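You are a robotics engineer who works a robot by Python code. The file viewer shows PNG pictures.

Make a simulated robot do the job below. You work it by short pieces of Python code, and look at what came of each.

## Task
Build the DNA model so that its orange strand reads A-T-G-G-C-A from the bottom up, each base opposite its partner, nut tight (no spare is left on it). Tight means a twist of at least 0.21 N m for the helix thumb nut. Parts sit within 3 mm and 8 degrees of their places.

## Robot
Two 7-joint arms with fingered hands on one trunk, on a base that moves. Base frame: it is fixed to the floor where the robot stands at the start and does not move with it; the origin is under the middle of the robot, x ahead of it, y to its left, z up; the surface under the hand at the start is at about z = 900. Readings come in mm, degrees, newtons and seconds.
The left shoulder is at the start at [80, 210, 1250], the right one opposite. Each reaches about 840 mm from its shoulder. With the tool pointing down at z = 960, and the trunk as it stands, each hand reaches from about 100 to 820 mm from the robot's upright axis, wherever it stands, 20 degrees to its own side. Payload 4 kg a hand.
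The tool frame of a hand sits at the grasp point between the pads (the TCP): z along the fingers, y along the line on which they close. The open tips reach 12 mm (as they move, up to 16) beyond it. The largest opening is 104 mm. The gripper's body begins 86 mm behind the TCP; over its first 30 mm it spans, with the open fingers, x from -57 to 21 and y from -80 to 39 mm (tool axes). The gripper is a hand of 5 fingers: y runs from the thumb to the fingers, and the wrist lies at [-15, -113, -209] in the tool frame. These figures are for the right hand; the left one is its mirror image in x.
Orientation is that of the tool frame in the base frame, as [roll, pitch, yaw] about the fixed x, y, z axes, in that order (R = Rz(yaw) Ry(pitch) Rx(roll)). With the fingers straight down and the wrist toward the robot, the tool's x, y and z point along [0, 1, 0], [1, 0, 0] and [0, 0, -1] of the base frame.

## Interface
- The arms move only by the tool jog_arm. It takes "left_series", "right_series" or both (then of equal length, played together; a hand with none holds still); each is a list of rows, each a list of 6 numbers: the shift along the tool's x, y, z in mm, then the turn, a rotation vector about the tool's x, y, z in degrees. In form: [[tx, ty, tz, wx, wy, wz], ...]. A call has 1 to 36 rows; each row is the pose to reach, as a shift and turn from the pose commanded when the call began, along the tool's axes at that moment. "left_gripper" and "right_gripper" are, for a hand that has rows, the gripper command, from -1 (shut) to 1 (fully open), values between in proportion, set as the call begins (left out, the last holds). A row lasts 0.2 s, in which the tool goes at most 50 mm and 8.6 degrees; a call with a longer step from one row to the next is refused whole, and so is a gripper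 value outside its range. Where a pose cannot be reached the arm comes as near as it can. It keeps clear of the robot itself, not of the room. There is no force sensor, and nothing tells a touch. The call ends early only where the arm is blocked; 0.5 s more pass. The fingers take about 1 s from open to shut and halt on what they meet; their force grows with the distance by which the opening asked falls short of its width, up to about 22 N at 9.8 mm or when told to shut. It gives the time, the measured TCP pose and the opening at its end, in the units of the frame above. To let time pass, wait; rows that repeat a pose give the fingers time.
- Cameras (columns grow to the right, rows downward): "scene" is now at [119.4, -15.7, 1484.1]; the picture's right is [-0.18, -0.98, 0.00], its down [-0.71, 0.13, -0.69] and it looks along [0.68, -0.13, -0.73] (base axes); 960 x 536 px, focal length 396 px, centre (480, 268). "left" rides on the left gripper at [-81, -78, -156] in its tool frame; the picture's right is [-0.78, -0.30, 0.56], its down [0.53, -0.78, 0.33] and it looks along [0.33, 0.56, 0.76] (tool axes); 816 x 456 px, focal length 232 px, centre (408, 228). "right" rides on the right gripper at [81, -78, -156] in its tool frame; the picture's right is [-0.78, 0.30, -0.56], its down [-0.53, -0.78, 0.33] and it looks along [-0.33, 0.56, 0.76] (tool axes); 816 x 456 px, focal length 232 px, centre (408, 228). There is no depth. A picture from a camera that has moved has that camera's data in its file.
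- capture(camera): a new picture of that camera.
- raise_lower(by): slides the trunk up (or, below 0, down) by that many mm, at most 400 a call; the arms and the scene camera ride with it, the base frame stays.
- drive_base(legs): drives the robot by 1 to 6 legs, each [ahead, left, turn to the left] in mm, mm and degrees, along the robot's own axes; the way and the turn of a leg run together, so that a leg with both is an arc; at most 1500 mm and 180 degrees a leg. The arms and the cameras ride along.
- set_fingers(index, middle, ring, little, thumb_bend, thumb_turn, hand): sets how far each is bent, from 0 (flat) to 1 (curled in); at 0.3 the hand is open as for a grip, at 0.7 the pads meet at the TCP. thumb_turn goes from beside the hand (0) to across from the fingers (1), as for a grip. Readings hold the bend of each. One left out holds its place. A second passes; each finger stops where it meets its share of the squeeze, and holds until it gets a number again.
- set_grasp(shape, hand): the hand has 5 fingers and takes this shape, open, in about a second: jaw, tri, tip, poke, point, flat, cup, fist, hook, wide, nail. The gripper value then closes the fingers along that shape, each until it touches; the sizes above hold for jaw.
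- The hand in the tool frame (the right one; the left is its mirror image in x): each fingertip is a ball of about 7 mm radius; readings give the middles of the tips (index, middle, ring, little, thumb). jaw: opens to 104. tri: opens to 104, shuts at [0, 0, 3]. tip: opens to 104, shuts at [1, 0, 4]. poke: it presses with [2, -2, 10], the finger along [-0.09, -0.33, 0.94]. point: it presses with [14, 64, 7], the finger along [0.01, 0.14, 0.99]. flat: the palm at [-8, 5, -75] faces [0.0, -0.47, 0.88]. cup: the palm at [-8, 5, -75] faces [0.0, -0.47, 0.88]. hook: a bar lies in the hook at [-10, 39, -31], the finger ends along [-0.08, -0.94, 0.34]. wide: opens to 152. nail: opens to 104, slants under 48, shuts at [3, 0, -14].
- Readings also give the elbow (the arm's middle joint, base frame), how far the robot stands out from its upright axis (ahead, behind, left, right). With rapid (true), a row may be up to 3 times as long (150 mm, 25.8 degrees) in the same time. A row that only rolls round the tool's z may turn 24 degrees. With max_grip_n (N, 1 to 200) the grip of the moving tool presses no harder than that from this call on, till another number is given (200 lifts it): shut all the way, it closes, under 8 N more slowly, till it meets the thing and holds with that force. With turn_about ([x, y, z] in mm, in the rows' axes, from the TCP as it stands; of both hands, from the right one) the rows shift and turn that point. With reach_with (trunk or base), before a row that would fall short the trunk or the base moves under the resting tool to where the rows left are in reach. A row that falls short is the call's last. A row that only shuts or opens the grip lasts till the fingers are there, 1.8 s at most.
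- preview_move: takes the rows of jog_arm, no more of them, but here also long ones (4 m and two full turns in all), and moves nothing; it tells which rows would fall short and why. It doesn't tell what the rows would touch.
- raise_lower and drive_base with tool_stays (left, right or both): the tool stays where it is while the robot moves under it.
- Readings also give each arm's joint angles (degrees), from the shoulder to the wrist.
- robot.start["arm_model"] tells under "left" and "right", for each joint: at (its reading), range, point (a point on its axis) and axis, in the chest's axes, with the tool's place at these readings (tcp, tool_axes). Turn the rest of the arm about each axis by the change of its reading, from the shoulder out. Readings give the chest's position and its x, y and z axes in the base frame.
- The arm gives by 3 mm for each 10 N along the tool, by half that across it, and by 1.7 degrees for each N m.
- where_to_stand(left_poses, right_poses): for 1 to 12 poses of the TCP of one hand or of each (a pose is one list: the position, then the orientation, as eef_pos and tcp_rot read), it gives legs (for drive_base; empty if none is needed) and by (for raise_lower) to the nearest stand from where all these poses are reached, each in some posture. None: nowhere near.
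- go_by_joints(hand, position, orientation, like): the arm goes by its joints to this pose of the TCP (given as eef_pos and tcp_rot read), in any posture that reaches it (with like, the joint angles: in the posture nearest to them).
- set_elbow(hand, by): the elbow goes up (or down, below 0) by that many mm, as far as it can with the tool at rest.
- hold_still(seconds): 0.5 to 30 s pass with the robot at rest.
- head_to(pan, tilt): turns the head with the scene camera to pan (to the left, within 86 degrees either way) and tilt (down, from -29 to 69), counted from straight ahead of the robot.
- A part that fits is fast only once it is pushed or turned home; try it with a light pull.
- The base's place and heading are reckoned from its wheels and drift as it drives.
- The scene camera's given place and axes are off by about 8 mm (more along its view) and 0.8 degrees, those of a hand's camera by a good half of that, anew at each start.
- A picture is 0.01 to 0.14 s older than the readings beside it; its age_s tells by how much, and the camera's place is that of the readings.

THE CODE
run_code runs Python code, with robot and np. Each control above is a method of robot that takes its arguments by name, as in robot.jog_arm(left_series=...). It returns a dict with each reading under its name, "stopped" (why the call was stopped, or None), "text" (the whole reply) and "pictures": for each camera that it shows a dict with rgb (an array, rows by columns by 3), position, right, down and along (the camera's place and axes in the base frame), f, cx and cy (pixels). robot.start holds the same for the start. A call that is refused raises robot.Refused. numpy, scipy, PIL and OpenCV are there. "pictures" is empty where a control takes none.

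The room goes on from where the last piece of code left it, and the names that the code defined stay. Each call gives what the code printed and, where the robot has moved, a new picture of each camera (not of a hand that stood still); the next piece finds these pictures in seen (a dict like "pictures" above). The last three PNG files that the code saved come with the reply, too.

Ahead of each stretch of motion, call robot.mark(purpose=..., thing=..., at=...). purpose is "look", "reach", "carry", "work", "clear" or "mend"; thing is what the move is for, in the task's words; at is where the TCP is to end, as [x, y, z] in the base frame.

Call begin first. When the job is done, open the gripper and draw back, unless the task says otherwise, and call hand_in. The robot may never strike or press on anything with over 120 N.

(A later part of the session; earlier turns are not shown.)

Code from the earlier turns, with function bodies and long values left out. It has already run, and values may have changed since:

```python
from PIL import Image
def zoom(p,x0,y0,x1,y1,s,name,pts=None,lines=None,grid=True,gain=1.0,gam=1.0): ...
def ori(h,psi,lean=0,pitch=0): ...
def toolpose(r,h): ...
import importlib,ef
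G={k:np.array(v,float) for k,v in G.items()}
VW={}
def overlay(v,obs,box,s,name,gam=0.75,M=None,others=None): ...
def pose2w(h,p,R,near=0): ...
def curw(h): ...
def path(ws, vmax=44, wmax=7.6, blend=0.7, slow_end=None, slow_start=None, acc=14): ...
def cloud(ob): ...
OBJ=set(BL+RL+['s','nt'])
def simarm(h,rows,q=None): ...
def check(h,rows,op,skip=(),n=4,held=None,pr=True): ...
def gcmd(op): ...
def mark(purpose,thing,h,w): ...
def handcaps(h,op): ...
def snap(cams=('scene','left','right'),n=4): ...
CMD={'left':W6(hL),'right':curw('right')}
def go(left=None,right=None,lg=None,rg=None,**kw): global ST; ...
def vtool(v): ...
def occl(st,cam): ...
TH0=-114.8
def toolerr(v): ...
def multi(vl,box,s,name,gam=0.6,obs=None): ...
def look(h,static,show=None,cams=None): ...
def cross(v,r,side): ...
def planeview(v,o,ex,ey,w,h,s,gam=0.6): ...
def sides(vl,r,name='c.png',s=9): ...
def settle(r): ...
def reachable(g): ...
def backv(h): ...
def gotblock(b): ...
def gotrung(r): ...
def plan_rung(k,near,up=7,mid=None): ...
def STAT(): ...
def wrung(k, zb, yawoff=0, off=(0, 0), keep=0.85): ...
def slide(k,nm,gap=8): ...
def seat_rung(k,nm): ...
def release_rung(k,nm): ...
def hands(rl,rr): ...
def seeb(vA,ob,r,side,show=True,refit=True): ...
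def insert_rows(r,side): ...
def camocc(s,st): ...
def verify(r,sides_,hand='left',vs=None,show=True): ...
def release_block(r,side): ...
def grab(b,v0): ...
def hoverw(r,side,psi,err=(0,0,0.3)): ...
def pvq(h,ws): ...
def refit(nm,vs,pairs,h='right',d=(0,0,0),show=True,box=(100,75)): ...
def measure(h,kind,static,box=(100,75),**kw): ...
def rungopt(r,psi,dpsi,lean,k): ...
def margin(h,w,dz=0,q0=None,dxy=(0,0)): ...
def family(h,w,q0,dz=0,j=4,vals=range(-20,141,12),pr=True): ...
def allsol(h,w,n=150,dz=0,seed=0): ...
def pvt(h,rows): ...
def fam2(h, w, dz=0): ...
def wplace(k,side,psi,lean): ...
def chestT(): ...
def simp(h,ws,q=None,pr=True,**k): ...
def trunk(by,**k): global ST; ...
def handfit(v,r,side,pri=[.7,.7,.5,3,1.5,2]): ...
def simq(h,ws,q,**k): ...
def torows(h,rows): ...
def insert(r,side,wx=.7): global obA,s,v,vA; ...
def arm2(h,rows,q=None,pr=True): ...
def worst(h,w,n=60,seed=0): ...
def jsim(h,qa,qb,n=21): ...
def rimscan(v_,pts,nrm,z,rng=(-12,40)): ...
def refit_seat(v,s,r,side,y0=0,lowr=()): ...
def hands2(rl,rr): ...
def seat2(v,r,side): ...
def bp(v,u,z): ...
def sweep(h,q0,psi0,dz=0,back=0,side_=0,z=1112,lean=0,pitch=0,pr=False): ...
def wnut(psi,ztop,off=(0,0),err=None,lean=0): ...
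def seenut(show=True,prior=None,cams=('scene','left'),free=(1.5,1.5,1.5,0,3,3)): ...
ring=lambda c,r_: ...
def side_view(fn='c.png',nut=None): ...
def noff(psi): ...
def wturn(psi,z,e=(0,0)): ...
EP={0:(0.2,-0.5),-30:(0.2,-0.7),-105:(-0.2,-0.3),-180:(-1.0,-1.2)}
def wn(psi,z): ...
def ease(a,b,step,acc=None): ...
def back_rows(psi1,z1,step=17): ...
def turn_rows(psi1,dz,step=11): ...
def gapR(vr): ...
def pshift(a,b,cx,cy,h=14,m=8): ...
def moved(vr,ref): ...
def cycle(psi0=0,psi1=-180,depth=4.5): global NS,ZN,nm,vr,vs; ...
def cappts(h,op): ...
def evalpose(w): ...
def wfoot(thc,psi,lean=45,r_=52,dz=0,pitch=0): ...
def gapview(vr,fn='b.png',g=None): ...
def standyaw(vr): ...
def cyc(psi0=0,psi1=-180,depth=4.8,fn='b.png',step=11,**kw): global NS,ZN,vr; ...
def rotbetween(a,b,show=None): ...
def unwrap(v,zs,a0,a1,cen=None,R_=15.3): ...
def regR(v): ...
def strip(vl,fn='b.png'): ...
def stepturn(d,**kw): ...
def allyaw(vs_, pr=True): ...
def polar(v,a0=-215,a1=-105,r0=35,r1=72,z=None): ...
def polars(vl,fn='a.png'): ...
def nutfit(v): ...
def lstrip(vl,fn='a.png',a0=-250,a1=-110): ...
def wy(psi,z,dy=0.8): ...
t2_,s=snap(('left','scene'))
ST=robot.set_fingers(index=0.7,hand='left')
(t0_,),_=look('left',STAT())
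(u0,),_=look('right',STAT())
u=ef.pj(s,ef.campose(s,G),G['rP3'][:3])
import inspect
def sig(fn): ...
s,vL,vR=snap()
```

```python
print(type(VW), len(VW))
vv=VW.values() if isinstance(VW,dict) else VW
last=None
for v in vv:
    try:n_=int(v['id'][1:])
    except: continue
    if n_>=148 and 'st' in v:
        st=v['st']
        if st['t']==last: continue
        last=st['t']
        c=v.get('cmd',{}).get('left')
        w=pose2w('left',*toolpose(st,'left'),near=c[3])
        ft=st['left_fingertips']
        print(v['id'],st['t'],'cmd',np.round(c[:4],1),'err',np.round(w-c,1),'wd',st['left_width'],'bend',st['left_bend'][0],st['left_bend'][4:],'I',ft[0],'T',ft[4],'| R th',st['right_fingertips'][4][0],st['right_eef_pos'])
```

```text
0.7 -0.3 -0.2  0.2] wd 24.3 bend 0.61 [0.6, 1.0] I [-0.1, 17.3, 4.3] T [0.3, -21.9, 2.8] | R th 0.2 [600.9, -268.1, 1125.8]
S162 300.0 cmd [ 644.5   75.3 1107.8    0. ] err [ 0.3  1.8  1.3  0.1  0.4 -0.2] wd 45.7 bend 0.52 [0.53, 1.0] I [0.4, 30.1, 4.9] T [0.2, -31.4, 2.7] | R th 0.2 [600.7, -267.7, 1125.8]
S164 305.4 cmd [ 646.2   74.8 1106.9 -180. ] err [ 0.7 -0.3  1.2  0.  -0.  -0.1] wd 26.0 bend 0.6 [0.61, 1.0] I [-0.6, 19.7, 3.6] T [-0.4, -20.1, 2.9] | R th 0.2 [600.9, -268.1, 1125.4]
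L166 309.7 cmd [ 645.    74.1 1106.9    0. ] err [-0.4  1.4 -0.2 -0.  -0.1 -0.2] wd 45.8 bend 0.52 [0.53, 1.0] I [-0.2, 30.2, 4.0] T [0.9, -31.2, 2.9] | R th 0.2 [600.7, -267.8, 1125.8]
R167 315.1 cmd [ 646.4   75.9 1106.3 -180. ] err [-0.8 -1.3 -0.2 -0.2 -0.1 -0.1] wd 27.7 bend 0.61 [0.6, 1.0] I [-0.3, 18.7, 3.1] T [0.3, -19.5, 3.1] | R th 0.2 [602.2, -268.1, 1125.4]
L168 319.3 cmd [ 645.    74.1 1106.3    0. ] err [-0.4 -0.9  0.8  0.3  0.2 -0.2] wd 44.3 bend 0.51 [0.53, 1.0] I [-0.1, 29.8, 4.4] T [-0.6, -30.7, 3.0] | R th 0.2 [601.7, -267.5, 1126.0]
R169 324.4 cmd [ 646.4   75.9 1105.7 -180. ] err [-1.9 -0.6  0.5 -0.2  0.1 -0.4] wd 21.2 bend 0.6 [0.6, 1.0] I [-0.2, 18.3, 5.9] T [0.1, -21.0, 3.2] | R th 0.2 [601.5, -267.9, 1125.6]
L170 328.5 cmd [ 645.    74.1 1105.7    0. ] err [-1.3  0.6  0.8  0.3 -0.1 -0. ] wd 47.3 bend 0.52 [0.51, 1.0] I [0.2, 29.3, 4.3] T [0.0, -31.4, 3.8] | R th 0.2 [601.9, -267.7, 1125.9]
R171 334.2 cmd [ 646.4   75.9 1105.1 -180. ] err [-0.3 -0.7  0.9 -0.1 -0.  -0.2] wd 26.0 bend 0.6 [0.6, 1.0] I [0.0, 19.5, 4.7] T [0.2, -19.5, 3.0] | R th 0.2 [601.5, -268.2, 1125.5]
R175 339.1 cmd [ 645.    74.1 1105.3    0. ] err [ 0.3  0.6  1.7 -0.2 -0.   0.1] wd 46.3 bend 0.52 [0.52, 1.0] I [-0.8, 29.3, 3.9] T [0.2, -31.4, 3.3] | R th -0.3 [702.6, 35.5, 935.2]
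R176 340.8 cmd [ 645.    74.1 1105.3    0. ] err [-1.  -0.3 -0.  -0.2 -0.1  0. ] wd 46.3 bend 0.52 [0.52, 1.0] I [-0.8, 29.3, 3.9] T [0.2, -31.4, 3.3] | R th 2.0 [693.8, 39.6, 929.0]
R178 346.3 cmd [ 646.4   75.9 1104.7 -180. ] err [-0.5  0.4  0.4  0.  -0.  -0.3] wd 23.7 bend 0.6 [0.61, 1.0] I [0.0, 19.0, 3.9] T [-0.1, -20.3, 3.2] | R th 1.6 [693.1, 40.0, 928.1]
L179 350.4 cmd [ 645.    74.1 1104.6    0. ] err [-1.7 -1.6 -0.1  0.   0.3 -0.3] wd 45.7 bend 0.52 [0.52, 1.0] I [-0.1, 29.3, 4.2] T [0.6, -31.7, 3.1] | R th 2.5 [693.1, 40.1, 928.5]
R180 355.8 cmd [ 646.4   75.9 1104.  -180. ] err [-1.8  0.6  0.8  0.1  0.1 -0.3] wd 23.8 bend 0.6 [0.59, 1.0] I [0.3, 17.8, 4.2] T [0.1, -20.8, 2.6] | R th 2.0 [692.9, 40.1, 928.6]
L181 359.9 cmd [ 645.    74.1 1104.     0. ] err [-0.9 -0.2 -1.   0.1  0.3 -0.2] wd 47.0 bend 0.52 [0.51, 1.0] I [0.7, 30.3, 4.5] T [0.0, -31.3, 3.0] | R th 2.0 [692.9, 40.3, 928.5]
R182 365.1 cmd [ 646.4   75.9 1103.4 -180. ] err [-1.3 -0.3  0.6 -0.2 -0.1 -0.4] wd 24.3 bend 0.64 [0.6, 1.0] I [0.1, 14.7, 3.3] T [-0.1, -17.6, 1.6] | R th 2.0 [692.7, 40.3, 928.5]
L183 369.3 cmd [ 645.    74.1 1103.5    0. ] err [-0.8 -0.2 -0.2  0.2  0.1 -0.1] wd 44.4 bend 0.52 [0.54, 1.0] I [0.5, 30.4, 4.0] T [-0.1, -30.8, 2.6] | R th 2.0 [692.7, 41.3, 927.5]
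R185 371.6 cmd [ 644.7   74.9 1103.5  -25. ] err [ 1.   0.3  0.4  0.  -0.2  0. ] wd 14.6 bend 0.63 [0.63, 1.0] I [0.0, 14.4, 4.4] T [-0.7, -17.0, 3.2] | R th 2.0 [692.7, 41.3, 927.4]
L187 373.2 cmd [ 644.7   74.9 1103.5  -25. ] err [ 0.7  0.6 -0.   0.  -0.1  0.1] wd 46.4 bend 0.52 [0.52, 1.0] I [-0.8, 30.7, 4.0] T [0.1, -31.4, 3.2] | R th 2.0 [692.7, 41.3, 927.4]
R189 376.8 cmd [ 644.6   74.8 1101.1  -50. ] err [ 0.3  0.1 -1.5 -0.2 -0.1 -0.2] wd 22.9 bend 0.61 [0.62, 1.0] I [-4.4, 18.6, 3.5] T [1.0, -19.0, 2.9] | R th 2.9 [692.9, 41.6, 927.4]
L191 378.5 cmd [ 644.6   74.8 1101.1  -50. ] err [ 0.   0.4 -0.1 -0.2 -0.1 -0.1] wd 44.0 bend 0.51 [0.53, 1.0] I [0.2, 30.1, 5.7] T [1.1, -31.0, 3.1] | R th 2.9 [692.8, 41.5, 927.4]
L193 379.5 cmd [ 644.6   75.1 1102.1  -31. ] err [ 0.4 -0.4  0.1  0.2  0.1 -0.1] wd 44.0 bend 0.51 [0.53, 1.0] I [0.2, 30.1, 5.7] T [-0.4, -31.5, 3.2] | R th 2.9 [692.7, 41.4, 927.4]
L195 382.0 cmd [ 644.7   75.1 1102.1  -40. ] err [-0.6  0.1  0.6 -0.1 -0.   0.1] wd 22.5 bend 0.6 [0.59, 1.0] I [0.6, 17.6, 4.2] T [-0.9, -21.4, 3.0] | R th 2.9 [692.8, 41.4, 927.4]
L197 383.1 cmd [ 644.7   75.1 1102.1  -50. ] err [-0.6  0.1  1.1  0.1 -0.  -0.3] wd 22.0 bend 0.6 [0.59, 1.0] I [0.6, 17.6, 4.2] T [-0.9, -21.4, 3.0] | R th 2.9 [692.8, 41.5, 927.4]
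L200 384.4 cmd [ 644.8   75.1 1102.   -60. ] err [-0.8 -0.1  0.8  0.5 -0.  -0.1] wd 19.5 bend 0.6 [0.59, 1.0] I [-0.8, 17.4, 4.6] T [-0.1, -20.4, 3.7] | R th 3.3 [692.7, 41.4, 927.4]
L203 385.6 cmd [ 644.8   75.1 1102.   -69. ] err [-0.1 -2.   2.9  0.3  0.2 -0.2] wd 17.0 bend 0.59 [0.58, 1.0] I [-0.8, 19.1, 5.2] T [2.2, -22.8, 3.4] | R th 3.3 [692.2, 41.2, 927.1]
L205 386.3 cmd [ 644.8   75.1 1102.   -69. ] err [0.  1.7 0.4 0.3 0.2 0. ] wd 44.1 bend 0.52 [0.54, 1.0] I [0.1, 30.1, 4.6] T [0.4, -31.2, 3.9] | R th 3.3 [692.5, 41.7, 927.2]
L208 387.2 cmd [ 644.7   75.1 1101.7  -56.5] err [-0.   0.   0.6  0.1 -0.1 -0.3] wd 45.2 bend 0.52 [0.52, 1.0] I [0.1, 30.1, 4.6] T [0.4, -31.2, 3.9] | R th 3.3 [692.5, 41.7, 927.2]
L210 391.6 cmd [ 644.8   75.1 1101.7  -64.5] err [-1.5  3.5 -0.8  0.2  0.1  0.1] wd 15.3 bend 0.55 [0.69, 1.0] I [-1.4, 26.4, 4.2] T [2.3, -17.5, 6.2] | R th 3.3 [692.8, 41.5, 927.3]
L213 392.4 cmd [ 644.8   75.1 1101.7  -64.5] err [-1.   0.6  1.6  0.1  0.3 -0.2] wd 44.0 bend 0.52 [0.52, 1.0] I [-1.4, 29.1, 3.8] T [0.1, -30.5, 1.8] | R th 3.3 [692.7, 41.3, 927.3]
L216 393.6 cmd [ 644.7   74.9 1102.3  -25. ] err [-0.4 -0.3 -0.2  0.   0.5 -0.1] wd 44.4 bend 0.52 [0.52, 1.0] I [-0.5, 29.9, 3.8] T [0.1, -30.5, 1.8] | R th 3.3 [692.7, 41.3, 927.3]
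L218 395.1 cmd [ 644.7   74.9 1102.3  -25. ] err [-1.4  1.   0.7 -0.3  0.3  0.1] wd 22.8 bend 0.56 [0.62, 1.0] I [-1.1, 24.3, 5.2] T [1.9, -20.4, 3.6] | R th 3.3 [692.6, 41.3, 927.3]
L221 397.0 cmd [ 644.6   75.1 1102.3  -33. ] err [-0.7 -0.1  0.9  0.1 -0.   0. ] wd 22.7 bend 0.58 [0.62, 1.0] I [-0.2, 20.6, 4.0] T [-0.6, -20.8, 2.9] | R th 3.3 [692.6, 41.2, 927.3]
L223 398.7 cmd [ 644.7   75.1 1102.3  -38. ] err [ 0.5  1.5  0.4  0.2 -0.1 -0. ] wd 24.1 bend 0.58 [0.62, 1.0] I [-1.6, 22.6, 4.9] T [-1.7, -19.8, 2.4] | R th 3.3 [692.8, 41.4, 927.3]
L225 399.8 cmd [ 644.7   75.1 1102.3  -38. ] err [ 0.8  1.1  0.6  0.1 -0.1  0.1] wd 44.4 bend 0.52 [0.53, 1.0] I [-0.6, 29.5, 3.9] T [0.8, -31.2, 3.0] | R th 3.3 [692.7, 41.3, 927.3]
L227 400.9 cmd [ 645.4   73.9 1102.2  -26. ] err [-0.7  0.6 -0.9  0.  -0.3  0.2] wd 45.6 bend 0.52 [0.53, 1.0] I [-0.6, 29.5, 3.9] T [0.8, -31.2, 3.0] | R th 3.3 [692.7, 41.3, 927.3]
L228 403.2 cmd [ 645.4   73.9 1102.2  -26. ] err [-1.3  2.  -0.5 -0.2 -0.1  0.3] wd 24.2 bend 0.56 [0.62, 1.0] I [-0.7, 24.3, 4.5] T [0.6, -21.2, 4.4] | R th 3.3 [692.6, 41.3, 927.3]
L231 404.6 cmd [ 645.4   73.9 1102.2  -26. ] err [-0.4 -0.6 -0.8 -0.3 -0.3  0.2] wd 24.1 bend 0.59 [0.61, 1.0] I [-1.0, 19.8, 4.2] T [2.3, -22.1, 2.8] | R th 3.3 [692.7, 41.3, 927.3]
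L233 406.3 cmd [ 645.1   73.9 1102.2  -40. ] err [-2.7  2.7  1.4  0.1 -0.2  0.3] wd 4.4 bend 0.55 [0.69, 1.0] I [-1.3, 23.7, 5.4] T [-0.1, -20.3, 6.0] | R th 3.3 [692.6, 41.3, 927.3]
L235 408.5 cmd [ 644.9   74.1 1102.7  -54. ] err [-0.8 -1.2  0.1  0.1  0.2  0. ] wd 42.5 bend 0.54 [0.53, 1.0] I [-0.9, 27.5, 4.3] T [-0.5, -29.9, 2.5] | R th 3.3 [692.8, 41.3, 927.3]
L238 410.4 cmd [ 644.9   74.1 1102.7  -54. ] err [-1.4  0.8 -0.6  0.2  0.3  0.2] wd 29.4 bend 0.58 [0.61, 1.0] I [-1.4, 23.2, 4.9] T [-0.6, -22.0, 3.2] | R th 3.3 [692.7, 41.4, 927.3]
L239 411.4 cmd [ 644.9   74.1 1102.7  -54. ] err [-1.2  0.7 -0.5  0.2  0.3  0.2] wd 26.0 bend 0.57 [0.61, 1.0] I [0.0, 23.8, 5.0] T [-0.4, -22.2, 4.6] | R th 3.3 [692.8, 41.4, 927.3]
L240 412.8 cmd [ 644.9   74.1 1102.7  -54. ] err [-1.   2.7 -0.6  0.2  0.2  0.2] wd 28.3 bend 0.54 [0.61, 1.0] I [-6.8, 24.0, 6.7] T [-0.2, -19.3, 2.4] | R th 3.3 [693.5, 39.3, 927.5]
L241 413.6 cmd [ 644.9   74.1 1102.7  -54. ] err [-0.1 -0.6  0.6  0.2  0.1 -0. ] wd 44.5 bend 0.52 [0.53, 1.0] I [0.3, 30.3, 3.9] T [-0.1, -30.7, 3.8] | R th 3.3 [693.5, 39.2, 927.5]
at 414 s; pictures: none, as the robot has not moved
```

```python
import linecache
print(wn.__code__.co_filename, pshift.__code__.co_filename, sig.__code__.co_filename)
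vv=VW.values() if isinstance(VW,dict) else VW
last=None
for v in vv:
    try:n_=int(v['id'][1:])
    except: continue
    if 120<=n_<=162 and 'st' in v:
        st=v['st']
        if st['t']==last: continue
        last=st['t']
        c=v.get('cmd',{}).get('left');ft=st['left_fingertips']
        print(v['id'],st['t'],'cmd',np.round(c[:4],1),'wd',st['left_width'],'bend',st['left_bend'][0],st['left_bend'][4:],'I',ft[0],'T',ft[4])
```

```text
code215 code219 code257
R120 239.7 cmd [1004.7  386.6  939.   -69.6] wd 28.8 bend 0.58 [0.59, 1.0] I [-1.6, 21.8, 4.5] T [-0.2, -22.9, 2.9]
L122 241.1 cmd [1003.6  384.4  916.6  -69.6] wd 22.3 bend 0.6 [0.61, 1.0] I [0.3, 19.1, 3.3] T [-0.3, -19.6, 2.6]
L124 243.1 cmd [1003.6  384.4  914.9  -69.6] wd 17.4 bend 0.64 [0.63, 1.0] I [-0.7, 14.0, 4.4] T [0.2, -15.5, 2.4]
S126 248.4 cmd [1003.6  384.4  914.9  -69.6] wd 15.9 bend 0.64 [0.64, 1.0] I [-0.7, 14.0, 4.4] T [-0.1, -16.3, 2.6]
S127 250.1 cmd [1003.6  384.4  914.9  -69.6] wd 15.9 bend 0.64 [0.64, 1.0] I [-0.7, 14.0, 4.4] T [-0.1, -16.3, 2.6]
S128 251.4 cmd [1003.6  384.4  914.9  -69.6] wd 15.9 bend 0.64 [0.64, 1.0] I [-0.7, 14.0, 4.4] T [-0.1, -16.3, 2.6]
S129 252.5 cmd [1003.6  384.4  914.9  -69.6] wd 15.9 bend 0.64 [0.64, 1.0] I [-0.7, 14.0, 4.4] T [-0.1, -16.3, 2.6]
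S130 257.8 cmd [ 800.  160. 1125.  -45.] wd 15.9 bend 0.64 [0.64, 1.0] I [-0.7, 14.0, 4.4] T [-0.1, -16.3, 2.6]
L131 260.7 cmd [ 627.6   32.7 1087.7  -23.1] wd 17.8 bend 0.63 [0.63, 1.0] I [-0.7, 14.5, 3.9] T [-0.7, -15.0, 2.6]
L134 262.4 cmd [ 625.4   35.9 1078.5  -25.5] wd 17.4 bend 0.63 [0.63, 1.0] I [-0.7, 14.5, 3.9] T [1.1, -14.7, 2.0]
L137 268.5 cmd [1059.2  152.7  916.7   31.9] wd 30.9 bend 0.58 [0.57, 1.0] I [0.3, 21.4, 4.1] T [0.6, -23.4, 1.7]
L138 270.6 cmd [1055.2  151.8  918.    31.9] wd 11.8 bend 0.64 [0.64, 1.0] I [-1.6, 12.7, 3.4] T [1.5, -15.5, 3.5]
L140 271.7 cmd [1052.1  151.8  950.    31.8] wd 11.9 bend 0.64 [0.64, 1.0] I [-1.6, 12.7, 3.4] T [-0.4, -16.4, 2.4]
L141 275.4 cmd [ 665.   113.7 1091.1  -25.3] wd 12.2 bend 0.64 [0.64, 1.0] I [-1.6, 12.7, 3.4] T [-1.1, -16.1, 3.0]
L143 277.0 cmd [ 665.1  112.7 1079.3  -26.5] wd 12.3 bend 0.64 [0.64, 1.0] I [-1.6, 12.7, 3.4] T [-1.1, -16.1, 3.0]
L145 282.5 cmd [928.  255.9 916.6 -25. ] wd 40.0 bend 0.52 [0.54, 1.0] I [-1.2, 29.2, 5.2] T [0.4, -30.0, 3.0]
L147 284.0 cmd [928.  255.9 916.6 -25. ] wd 25.0 bend 0.61 [0.6, 1.0] I [0.7, 18.1, 3.8] T [-0.1, -21.5, 2.7]
S148 287.6 cmd [ 644.1   73.5 1120.4  -30. ] wd 25.0 bend 0.61 [0.6, 1.0] I [0.7, 18.1, 3.8] T [-0.1, -21.5, 2.7]
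S150 288.7 cmd [ 644.3   74.1 1114.4  -30. ] wd 25.0 bend 0.61 [0.6, 1.0] I [-0.5, 20.0, 3.8] T [1.7, -21.1, 3.3]
S152 289.4 cmd [ 644.3   74.1 1111.8  -30. ] wd 25.0 bend 0.61 [0.6, 1.0] I [-0.3, 18.0, 4.1] T [0.4, -21.8, 2.9]
S154 290.7 cmd [ 643.8   74.6 1107.9  -30. ] wd 25.1 bend 0.6 [0.6, 1.0] I [0.0, 19.2, 4.2] T [0.2, -20.4, 3.8]
S156 291.2 cmd [ 643.8   74.6 1104.9  -30. ] wd 25.1 bend 0.6 [0.6, 1.0] I [0.0, 19.2, 4.2] T [0.2, -20.4, 3.8]
S158 293.7 cmd [ 643.    75.8 1105.5 -105. ] wd 25.7 bend 0.6 [0.6, 1.0] I [0.0, 19.2, 4.2] T [1.0, -20.5, 2.1]
S160 295.9 cmd [ 643.9   76.8 1105.1 -180. ] wd 24.3 bend 0.61 [0.6, 1.0] I [-0.1, 17.3, 4.3] T [0.3, -21.9, 2.8]
S162 300.0 cmd [ 644.5   75.3 1107.8    0. ] wd 45.7 bend 0.52 [0.53, 1.0] I [0.4, 30.1, 4.9] T [0.2, -31.4, 2.7]
at 414 s; pictures: none, as the robot has not moved
```

```python
V={v['id']:v for v in (VW.values() if isinstance(VW,dict) else VW)}
print([k for k in V if k[0] in 'LR' and k[1:].isdigit() and int(k[1:])>=184])
multi([V[k] for k in ['L195','L200','L203']],(365,215,465,345),5,'a.png')
multi([V[k] for k in ['L210','L233','L239']],(365,215,465,345),5,'b.png')
ims=[]
for ks in (['R196','R201','R204'],['R211','R234','R240']):
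    multi([V[k] for k in ks],(40,0,240,90),3,'c.png');ims.append(np.array(Image.open('c.png')))
Image.fromarray(np.vstack(ims)).save('c.png')
```

```text
['R184', 'R185', 'L186', 'L187', 'R188', 'R189', 'L190', 'L191', 'R192', 'L193', 'R194', 'L195', 'R196', 'L197', 'R198', 'L200', 'R201', 'L203', 'R204', 'L205', 'R206', 'L208', 'R209', 'L210', 'R211', 'L213', 'R214', 'L216', 'R217', 'L218', 'R219', 'L220', 'L221', 'R222', 'L223', 'R224', 'L225', 'R226', 'L227', 'L228', 'R229', 'L230', 'R230', 'L231', 'R232', 'L233', 'R234', 'L235', 'R236', 'L238', 'L239', 'L240', 'R240', 'L241', 'R242', 'L244', 'R244']
at 414 s; pictures: a.png, b.png, c.png
```

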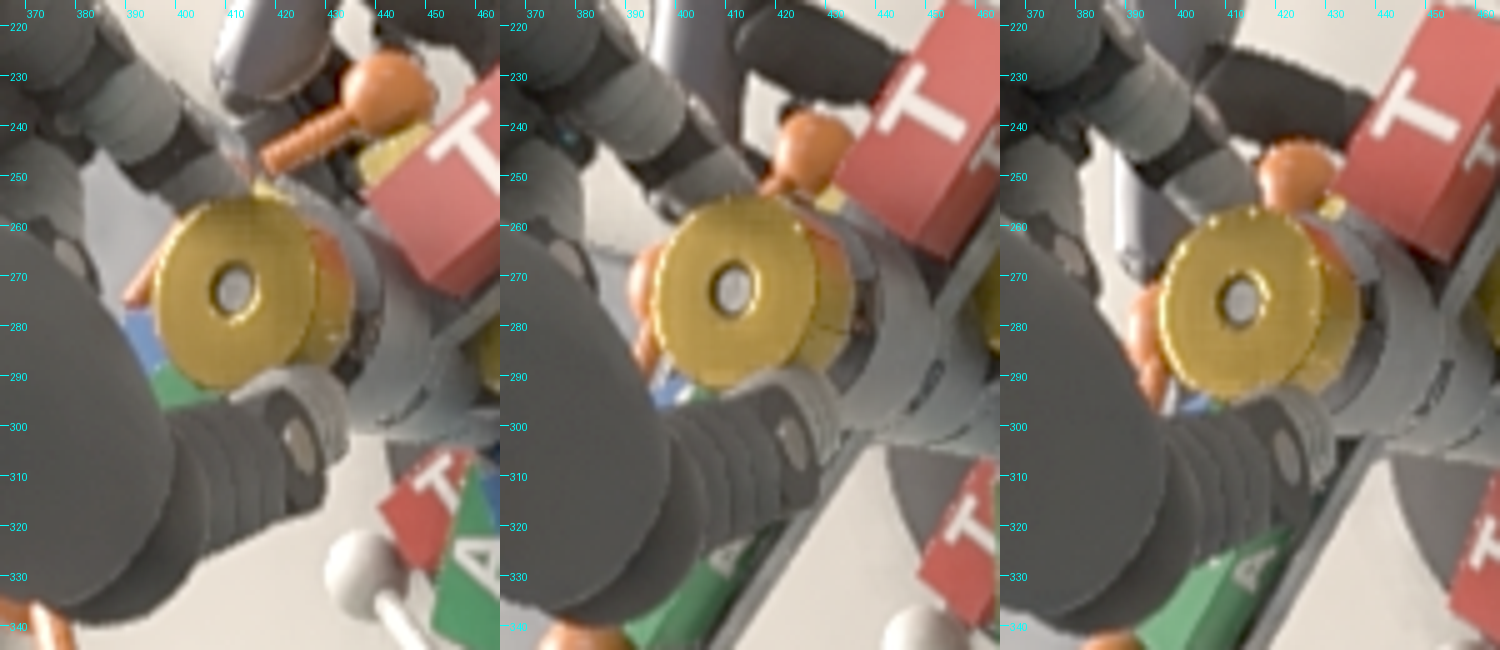

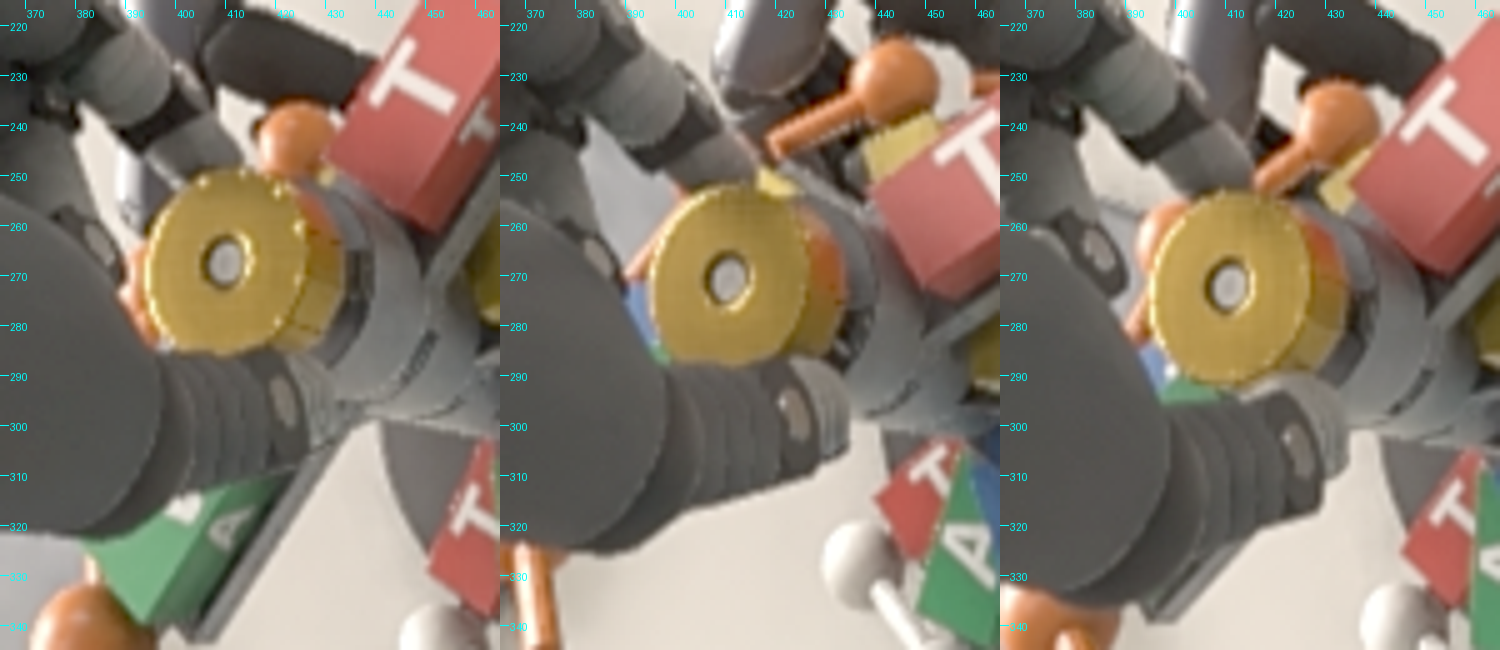

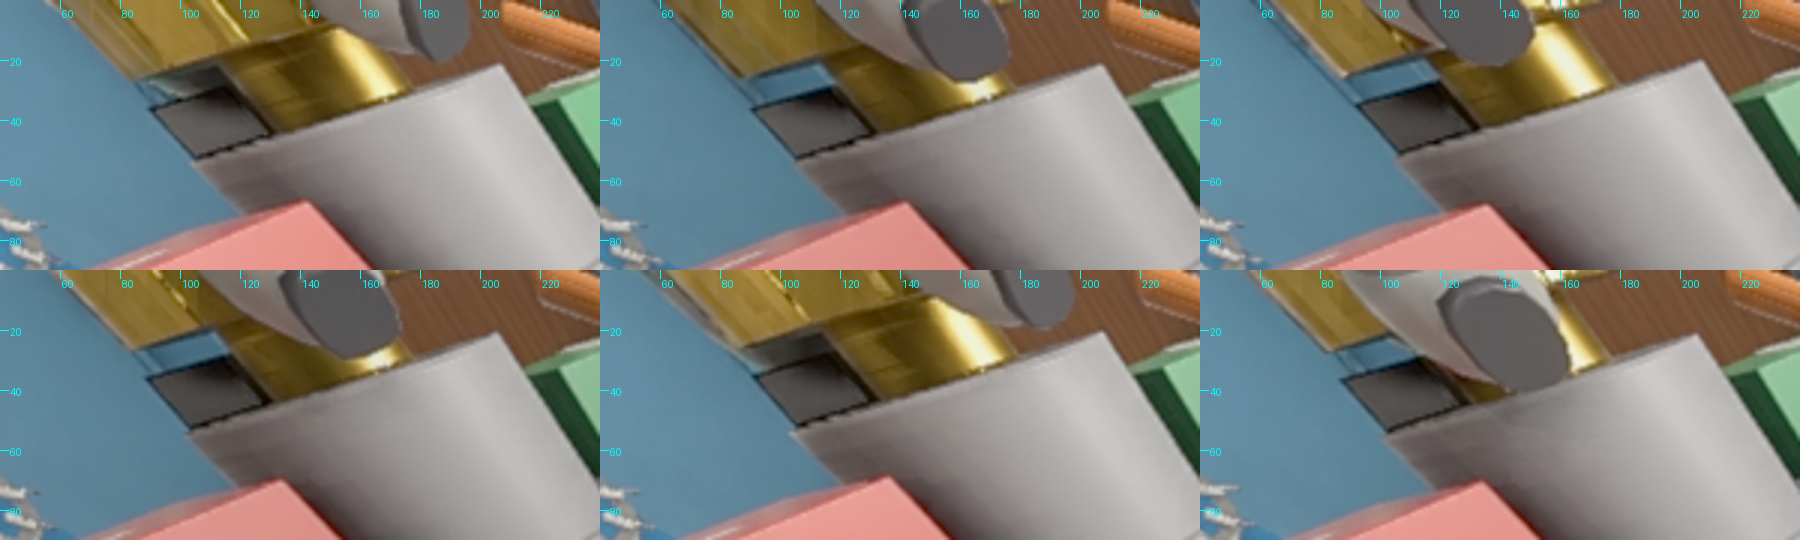

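```python
ims=[]
for ks in (['R176','R184','R185'],['R188','R189','R194'],['R219','R229','R244']):
    multi([V[k] for k in ks],(40,0,240,80),3,'c.png');ims.append(np.array(Image.open('c.png')))
Image.fromarray(np.vstack(ims)).save('c.png')
multi([V[k] for k in ['L148','L186','L190']],(365,215,465,345),5,'a.png')
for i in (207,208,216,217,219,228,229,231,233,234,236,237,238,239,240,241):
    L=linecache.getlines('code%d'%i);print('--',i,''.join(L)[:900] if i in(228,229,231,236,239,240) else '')
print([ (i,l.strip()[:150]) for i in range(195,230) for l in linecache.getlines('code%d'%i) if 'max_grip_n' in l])
```

```text
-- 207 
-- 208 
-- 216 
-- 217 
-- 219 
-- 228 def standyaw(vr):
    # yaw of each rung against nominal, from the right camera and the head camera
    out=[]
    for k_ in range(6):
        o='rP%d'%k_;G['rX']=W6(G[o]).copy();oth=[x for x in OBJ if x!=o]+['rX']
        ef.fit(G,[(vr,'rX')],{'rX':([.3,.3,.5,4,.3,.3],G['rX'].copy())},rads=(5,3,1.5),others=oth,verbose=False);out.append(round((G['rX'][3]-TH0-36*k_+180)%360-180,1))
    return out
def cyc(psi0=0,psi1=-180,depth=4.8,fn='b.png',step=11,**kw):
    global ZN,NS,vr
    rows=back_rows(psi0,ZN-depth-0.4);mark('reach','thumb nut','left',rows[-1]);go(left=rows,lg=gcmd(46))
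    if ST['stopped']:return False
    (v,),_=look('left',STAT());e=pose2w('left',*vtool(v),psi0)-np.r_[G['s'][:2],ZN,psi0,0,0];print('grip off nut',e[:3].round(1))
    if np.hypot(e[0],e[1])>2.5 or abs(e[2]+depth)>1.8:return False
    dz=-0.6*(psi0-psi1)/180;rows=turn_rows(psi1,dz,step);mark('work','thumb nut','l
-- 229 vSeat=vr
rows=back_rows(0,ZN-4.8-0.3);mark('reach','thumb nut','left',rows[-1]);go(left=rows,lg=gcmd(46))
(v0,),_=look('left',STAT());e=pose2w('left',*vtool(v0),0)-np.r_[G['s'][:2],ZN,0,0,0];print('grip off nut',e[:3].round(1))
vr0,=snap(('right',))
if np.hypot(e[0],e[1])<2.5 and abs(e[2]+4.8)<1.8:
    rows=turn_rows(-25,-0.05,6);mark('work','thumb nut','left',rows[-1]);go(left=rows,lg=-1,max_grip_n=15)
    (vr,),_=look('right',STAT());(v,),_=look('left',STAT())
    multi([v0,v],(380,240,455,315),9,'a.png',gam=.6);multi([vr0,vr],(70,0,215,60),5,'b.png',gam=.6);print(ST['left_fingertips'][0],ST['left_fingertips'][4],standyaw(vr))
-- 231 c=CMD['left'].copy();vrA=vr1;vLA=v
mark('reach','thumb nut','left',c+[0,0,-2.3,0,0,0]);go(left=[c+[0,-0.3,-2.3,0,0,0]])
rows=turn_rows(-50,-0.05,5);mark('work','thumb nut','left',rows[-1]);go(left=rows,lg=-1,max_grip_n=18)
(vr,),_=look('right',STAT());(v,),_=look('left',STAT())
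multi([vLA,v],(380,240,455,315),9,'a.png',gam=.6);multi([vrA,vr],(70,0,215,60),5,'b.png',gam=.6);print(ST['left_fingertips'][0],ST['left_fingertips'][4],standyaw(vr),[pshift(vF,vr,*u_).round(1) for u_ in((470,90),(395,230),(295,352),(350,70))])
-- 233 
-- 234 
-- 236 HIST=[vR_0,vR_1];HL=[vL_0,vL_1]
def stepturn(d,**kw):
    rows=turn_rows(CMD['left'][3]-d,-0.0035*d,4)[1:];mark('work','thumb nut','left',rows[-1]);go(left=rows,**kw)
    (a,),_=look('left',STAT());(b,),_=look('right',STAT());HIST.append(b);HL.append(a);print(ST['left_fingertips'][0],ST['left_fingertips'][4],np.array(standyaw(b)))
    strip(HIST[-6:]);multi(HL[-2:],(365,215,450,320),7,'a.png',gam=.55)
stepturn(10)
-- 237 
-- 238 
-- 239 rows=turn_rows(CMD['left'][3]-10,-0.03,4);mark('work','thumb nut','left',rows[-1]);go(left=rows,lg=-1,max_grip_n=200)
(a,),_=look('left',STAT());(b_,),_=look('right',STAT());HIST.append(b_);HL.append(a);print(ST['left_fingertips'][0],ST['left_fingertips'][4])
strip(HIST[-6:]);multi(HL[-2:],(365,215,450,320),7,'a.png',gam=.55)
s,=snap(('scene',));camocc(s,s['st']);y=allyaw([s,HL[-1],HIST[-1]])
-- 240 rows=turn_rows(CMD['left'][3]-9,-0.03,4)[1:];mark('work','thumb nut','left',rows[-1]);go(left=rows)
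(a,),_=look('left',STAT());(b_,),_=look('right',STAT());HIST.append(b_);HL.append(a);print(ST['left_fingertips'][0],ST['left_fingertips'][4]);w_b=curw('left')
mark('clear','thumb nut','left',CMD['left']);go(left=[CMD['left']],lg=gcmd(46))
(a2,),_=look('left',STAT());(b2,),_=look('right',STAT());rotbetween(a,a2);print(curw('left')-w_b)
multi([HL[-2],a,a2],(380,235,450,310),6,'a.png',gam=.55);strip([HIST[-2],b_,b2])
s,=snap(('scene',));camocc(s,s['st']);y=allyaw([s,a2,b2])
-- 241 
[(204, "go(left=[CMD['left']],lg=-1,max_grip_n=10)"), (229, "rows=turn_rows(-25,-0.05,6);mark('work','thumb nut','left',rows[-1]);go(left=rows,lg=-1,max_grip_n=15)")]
at 414 s; pictures: c.png, a.png
```

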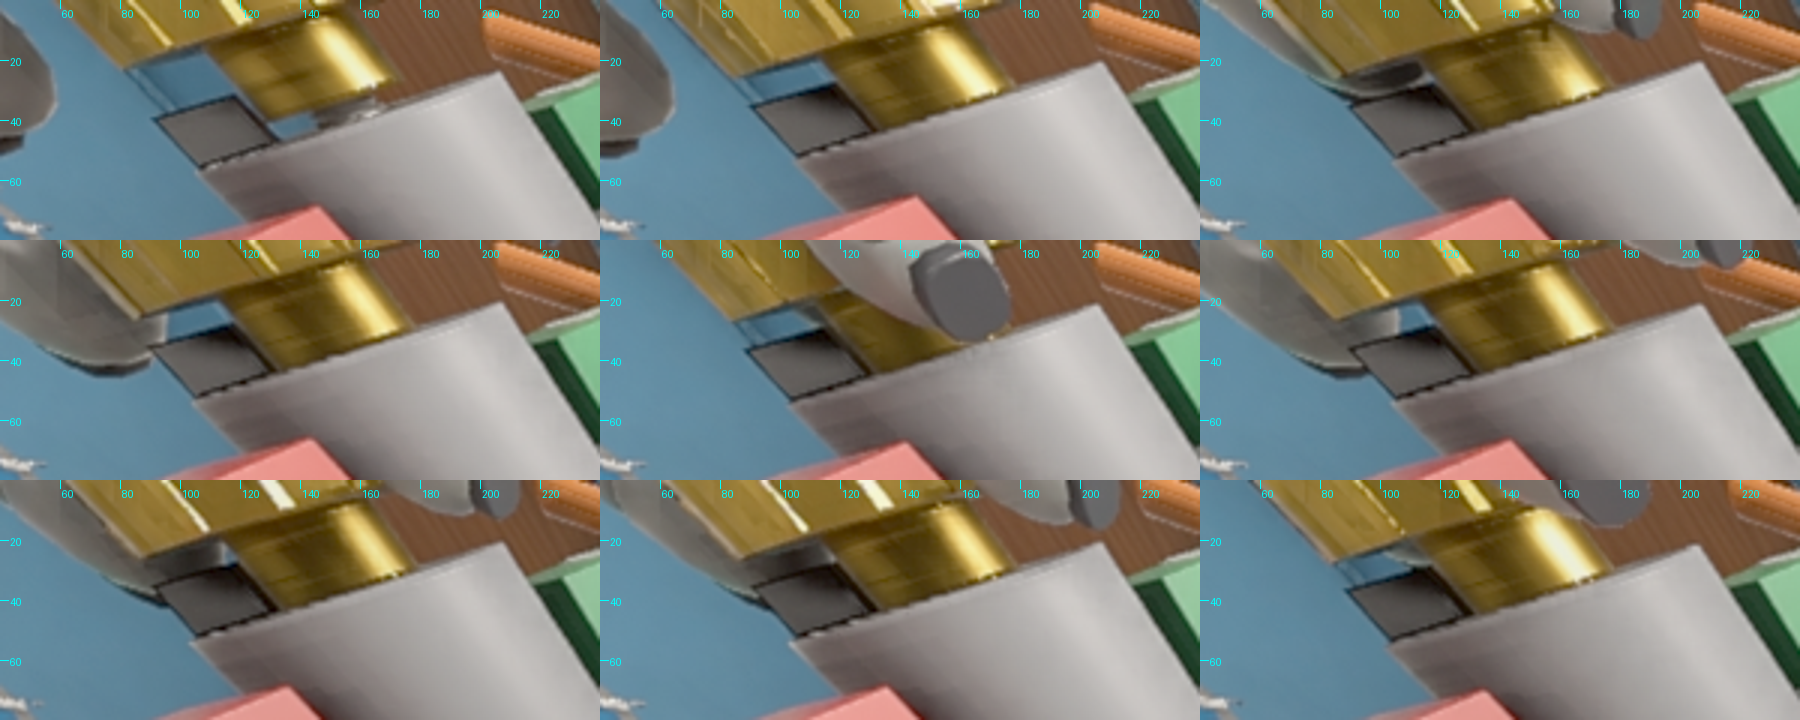

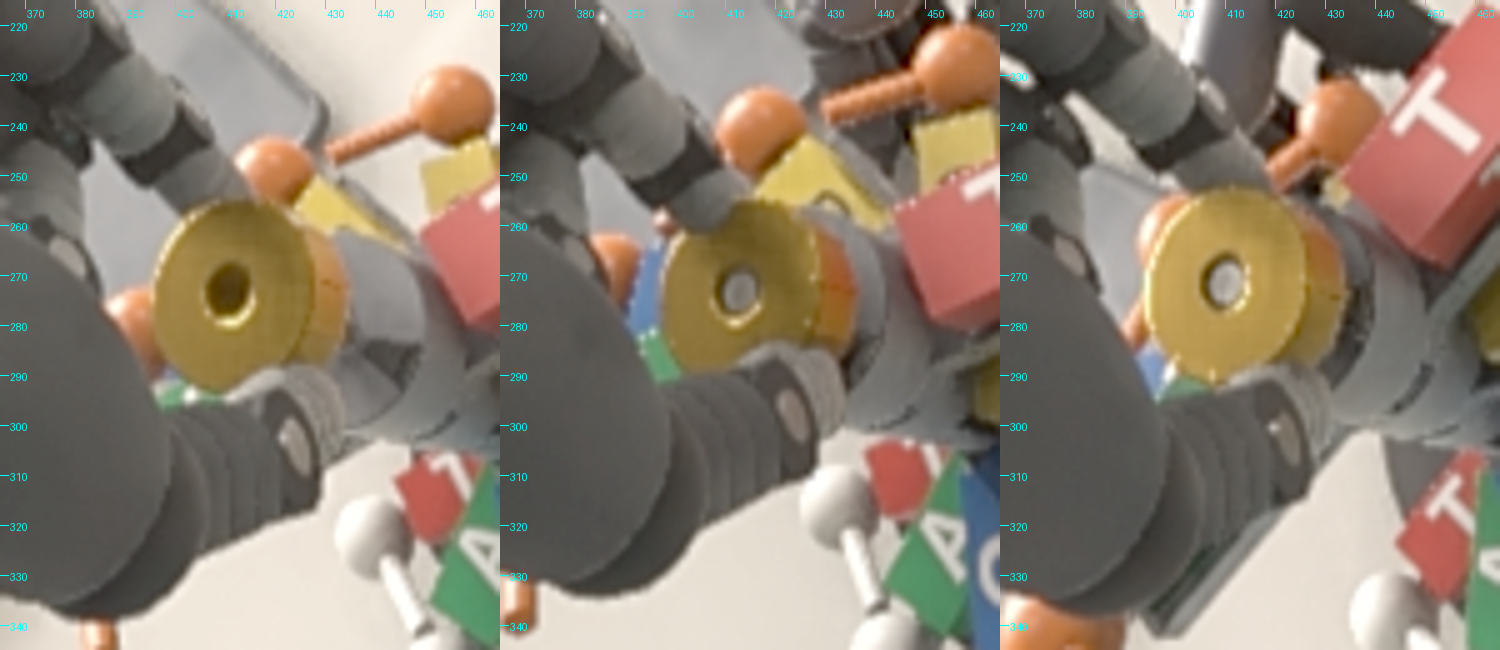

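```python
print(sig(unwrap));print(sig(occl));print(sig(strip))
print('s before',G['s'],EP)
y=allyaw([s,vL,vR])
print('left tool-cmd',toolerr(vL).round(2),'right',toolerr(vR).round(2))
c_n=nutfit(vL);print('nut',c_n)
p_,R_=vtool(vL);print('nut in tool frame',(R_.T@(c_n-p_)).round(2))
for k in ['L193','L195','L200','L205','L208','L216','L227','L235','L241']:
    c_=nutfit(V[k]);p_,R_=vtool(V[k]);print(k,(R_.T@(c_-p_)).round(1),end='; ')
lstrip([V['L205'],V['L235'],V['L241'],vL],'a.png')
```

```text
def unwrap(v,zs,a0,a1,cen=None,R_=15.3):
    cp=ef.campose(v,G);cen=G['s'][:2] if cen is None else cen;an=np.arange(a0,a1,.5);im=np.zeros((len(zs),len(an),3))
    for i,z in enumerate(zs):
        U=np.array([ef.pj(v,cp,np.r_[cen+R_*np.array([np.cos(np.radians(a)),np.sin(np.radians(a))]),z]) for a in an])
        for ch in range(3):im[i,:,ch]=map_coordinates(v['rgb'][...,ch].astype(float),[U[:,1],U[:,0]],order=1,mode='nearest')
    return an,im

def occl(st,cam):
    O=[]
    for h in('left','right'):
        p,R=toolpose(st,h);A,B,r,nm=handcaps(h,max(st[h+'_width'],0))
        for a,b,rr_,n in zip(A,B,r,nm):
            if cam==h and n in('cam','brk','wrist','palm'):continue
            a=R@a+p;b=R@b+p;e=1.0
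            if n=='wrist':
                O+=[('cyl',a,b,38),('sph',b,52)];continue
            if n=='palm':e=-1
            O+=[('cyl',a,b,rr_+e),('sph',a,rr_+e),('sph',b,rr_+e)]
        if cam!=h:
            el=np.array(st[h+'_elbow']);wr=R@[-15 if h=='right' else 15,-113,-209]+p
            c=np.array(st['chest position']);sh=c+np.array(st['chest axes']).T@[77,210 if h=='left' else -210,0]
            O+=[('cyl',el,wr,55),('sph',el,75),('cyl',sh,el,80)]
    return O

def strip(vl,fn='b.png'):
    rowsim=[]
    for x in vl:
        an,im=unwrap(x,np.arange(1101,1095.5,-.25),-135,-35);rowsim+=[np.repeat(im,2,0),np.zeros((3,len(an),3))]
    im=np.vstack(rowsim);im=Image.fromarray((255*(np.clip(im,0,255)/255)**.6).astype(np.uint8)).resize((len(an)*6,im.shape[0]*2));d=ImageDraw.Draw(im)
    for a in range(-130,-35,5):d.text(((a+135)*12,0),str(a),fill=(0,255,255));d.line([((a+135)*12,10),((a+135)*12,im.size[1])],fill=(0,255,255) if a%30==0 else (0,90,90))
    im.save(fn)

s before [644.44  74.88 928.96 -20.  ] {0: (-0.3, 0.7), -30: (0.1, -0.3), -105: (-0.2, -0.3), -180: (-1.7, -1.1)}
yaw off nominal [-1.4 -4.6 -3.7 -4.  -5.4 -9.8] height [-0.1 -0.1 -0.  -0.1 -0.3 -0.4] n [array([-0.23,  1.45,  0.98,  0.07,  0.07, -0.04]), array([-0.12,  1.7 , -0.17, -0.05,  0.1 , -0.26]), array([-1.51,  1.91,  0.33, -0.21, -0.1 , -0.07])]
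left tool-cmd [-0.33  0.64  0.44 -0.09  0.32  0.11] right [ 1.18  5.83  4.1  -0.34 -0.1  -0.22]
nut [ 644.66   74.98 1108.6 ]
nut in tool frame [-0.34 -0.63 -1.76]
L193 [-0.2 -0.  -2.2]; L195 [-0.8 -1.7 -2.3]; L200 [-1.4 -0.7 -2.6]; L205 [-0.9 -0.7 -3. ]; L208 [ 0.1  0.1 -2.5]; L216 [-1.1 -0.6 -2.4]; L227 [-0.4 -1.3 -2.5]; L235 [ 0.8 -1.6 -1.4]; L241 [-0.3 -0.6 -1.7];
at 414 s; pictures: a.png
```

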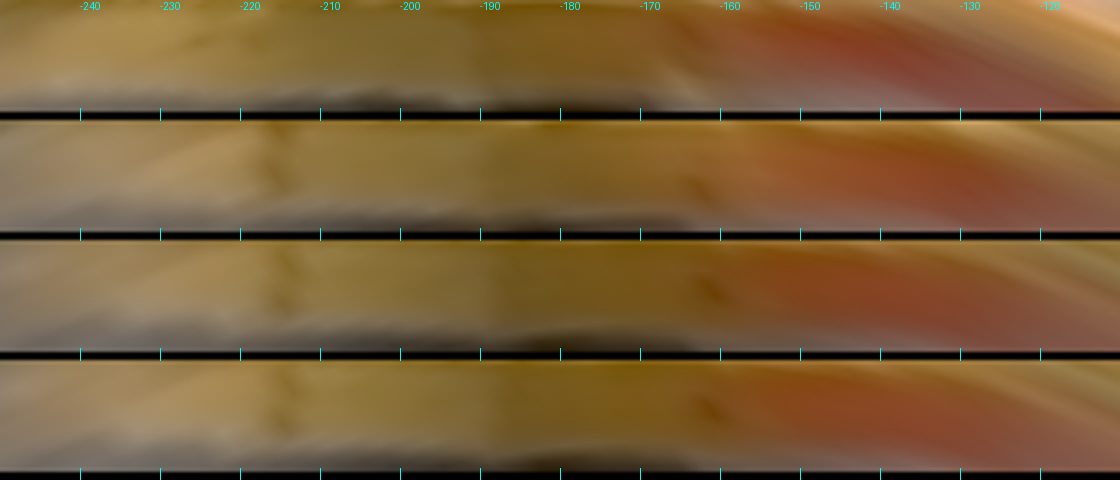

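```python
dS=np.array([0.4,-1.5]);G['s'][:2]+=dS
for o in OBJ:
    if o[:2] in('rP','bP'):G[o][:2]+=dS
NC=np.array([644.95,74.3])
cL=CMD['left'].copy();wUp=cL+[0,0,25,2,0,0]
rows=path([cL,wUp]);check('left',rows,46)
mark('reach','thumb nut','left',wUp);go(left=rows)
ST=robot.set_grasp(shape='tri',hand='left')
print(ST['t'],ST['left_fingertips'],ST['left_bend'],ST['left_width'],ST['stopped'])
```

```text
left 3 rows; near: [('rP5', (14.2, 'itip', 0)), ('s', (19.5, 'ttip', 0)), ('bP5w', (24.9, 'itip', 0)), ('bP5o', (25.1, 'ttip', 0))] ; ik err 0.1 0.0 q [ 69.  98. -76. 132.  83. -65.  39.]
left t 414.7 at [ 645.    73.7 1127.6  -52.2    0.2   -0. ] err [ 0.1 -0.5 -0.1 -0.2  0.2 -0. ] width 45.2 q [ 69.  98. -75. 132.  84. -65.  38.]
415.6 [[-7.3, 59.2, 3.7], [8.5, 55.1, 4.3], [25.0, -8.1, -55.8], [37.1, -8.7, -62.3], [-0.3, -58.5, 2.0]] [0.3, 0.33, 0.95, 0.96, 0.35, 0.98] 95.8 None
at 416 s; pictures: scene, left
```

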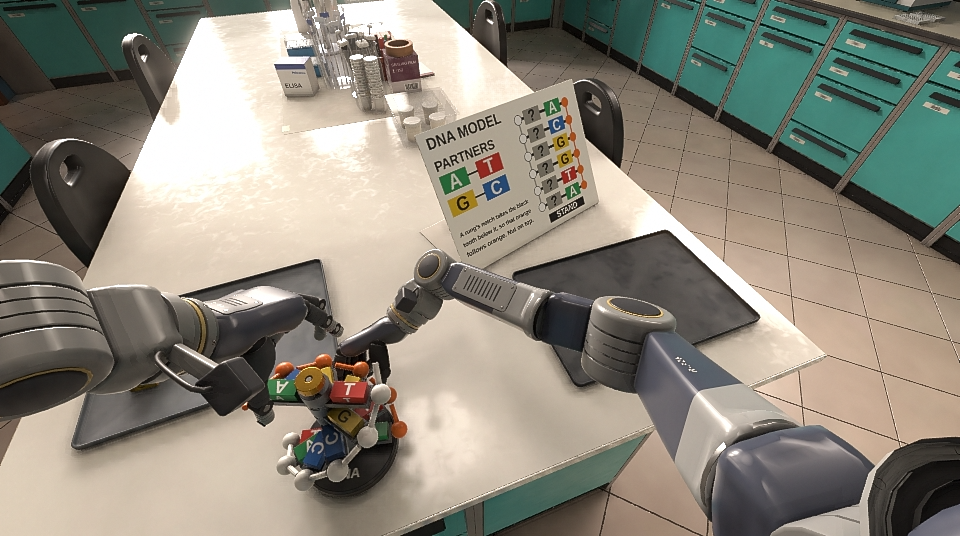

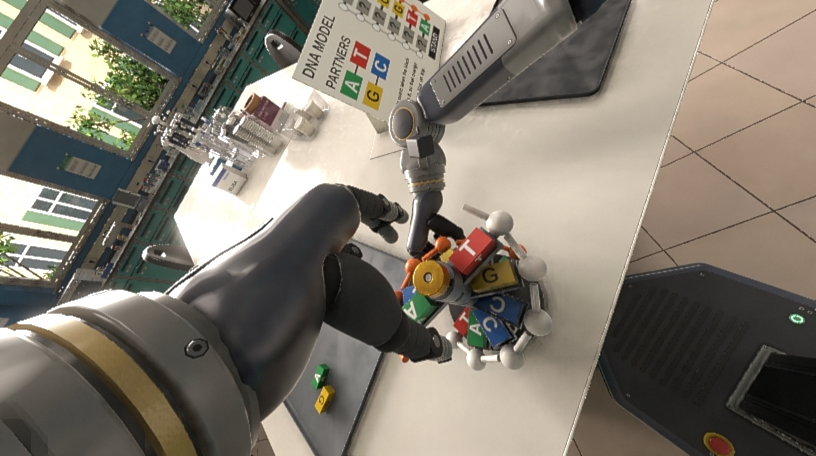

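```python
def wt(psi,z,ox=0.7,oy=0.6):
    R=ori('left',psi);return np.r_[NC-(R@[ox,oy,0])[:2],z,psi,0,0]
w0=wt(-50,1102.2);rows=path([CMD['left'],w0],acc=7,slow_end=(5,4));print(rows[:,2].round(1))
mark('reach','thumb nut','left',w0);go(left=rows,lg=gcmd(44))
(v0,),_=look('left',STAT());c_=nutfit(v0);p_,R_=vtool(v0);print('nut in tool',(R_.T@(c_-p_)).round(2),ST['left_fingertips'],ST['left_bend'])
vr0,=snap(('right',))
zoom(v0,365,205,465,345,6,'a.png',gam=.6);zoom(vr0,40,0,240,90,5,'b.png',gam=.6)
```

```text
[1123.9 1115.6 1108.6 1105.1 1102.2]
left t 417.1 at [ 643.4   73.3 1103.9  -50.    -0.    -0.3] err [-0.6 -1.   1.7  0.  -0.  -0.3] width 41.5 q [ 68.  94. -83. 135.  73. -63.  44.]
['L245']
L245 [ 0.75  0.32 -0.36  0.01  0.01 -0.14] tool-cmd [-0.56 -0.37  0.71 -0.09  0.01 -0.23]
nut in tool [ 0.3   0.83 -1.98] [[-8.6, 26.2, 3.4], [8.7, 26.1, 2.7], [24.6, -7.7, -55.7], [37.6, -8.1, -62.4], [-0.1, -26.0, 2.9]] [0.56, 0.56, 0.96, 0.97, 0.53, 1.0]
['R246']
at 417 s; pictures: scene, left, a.png, b.png
```

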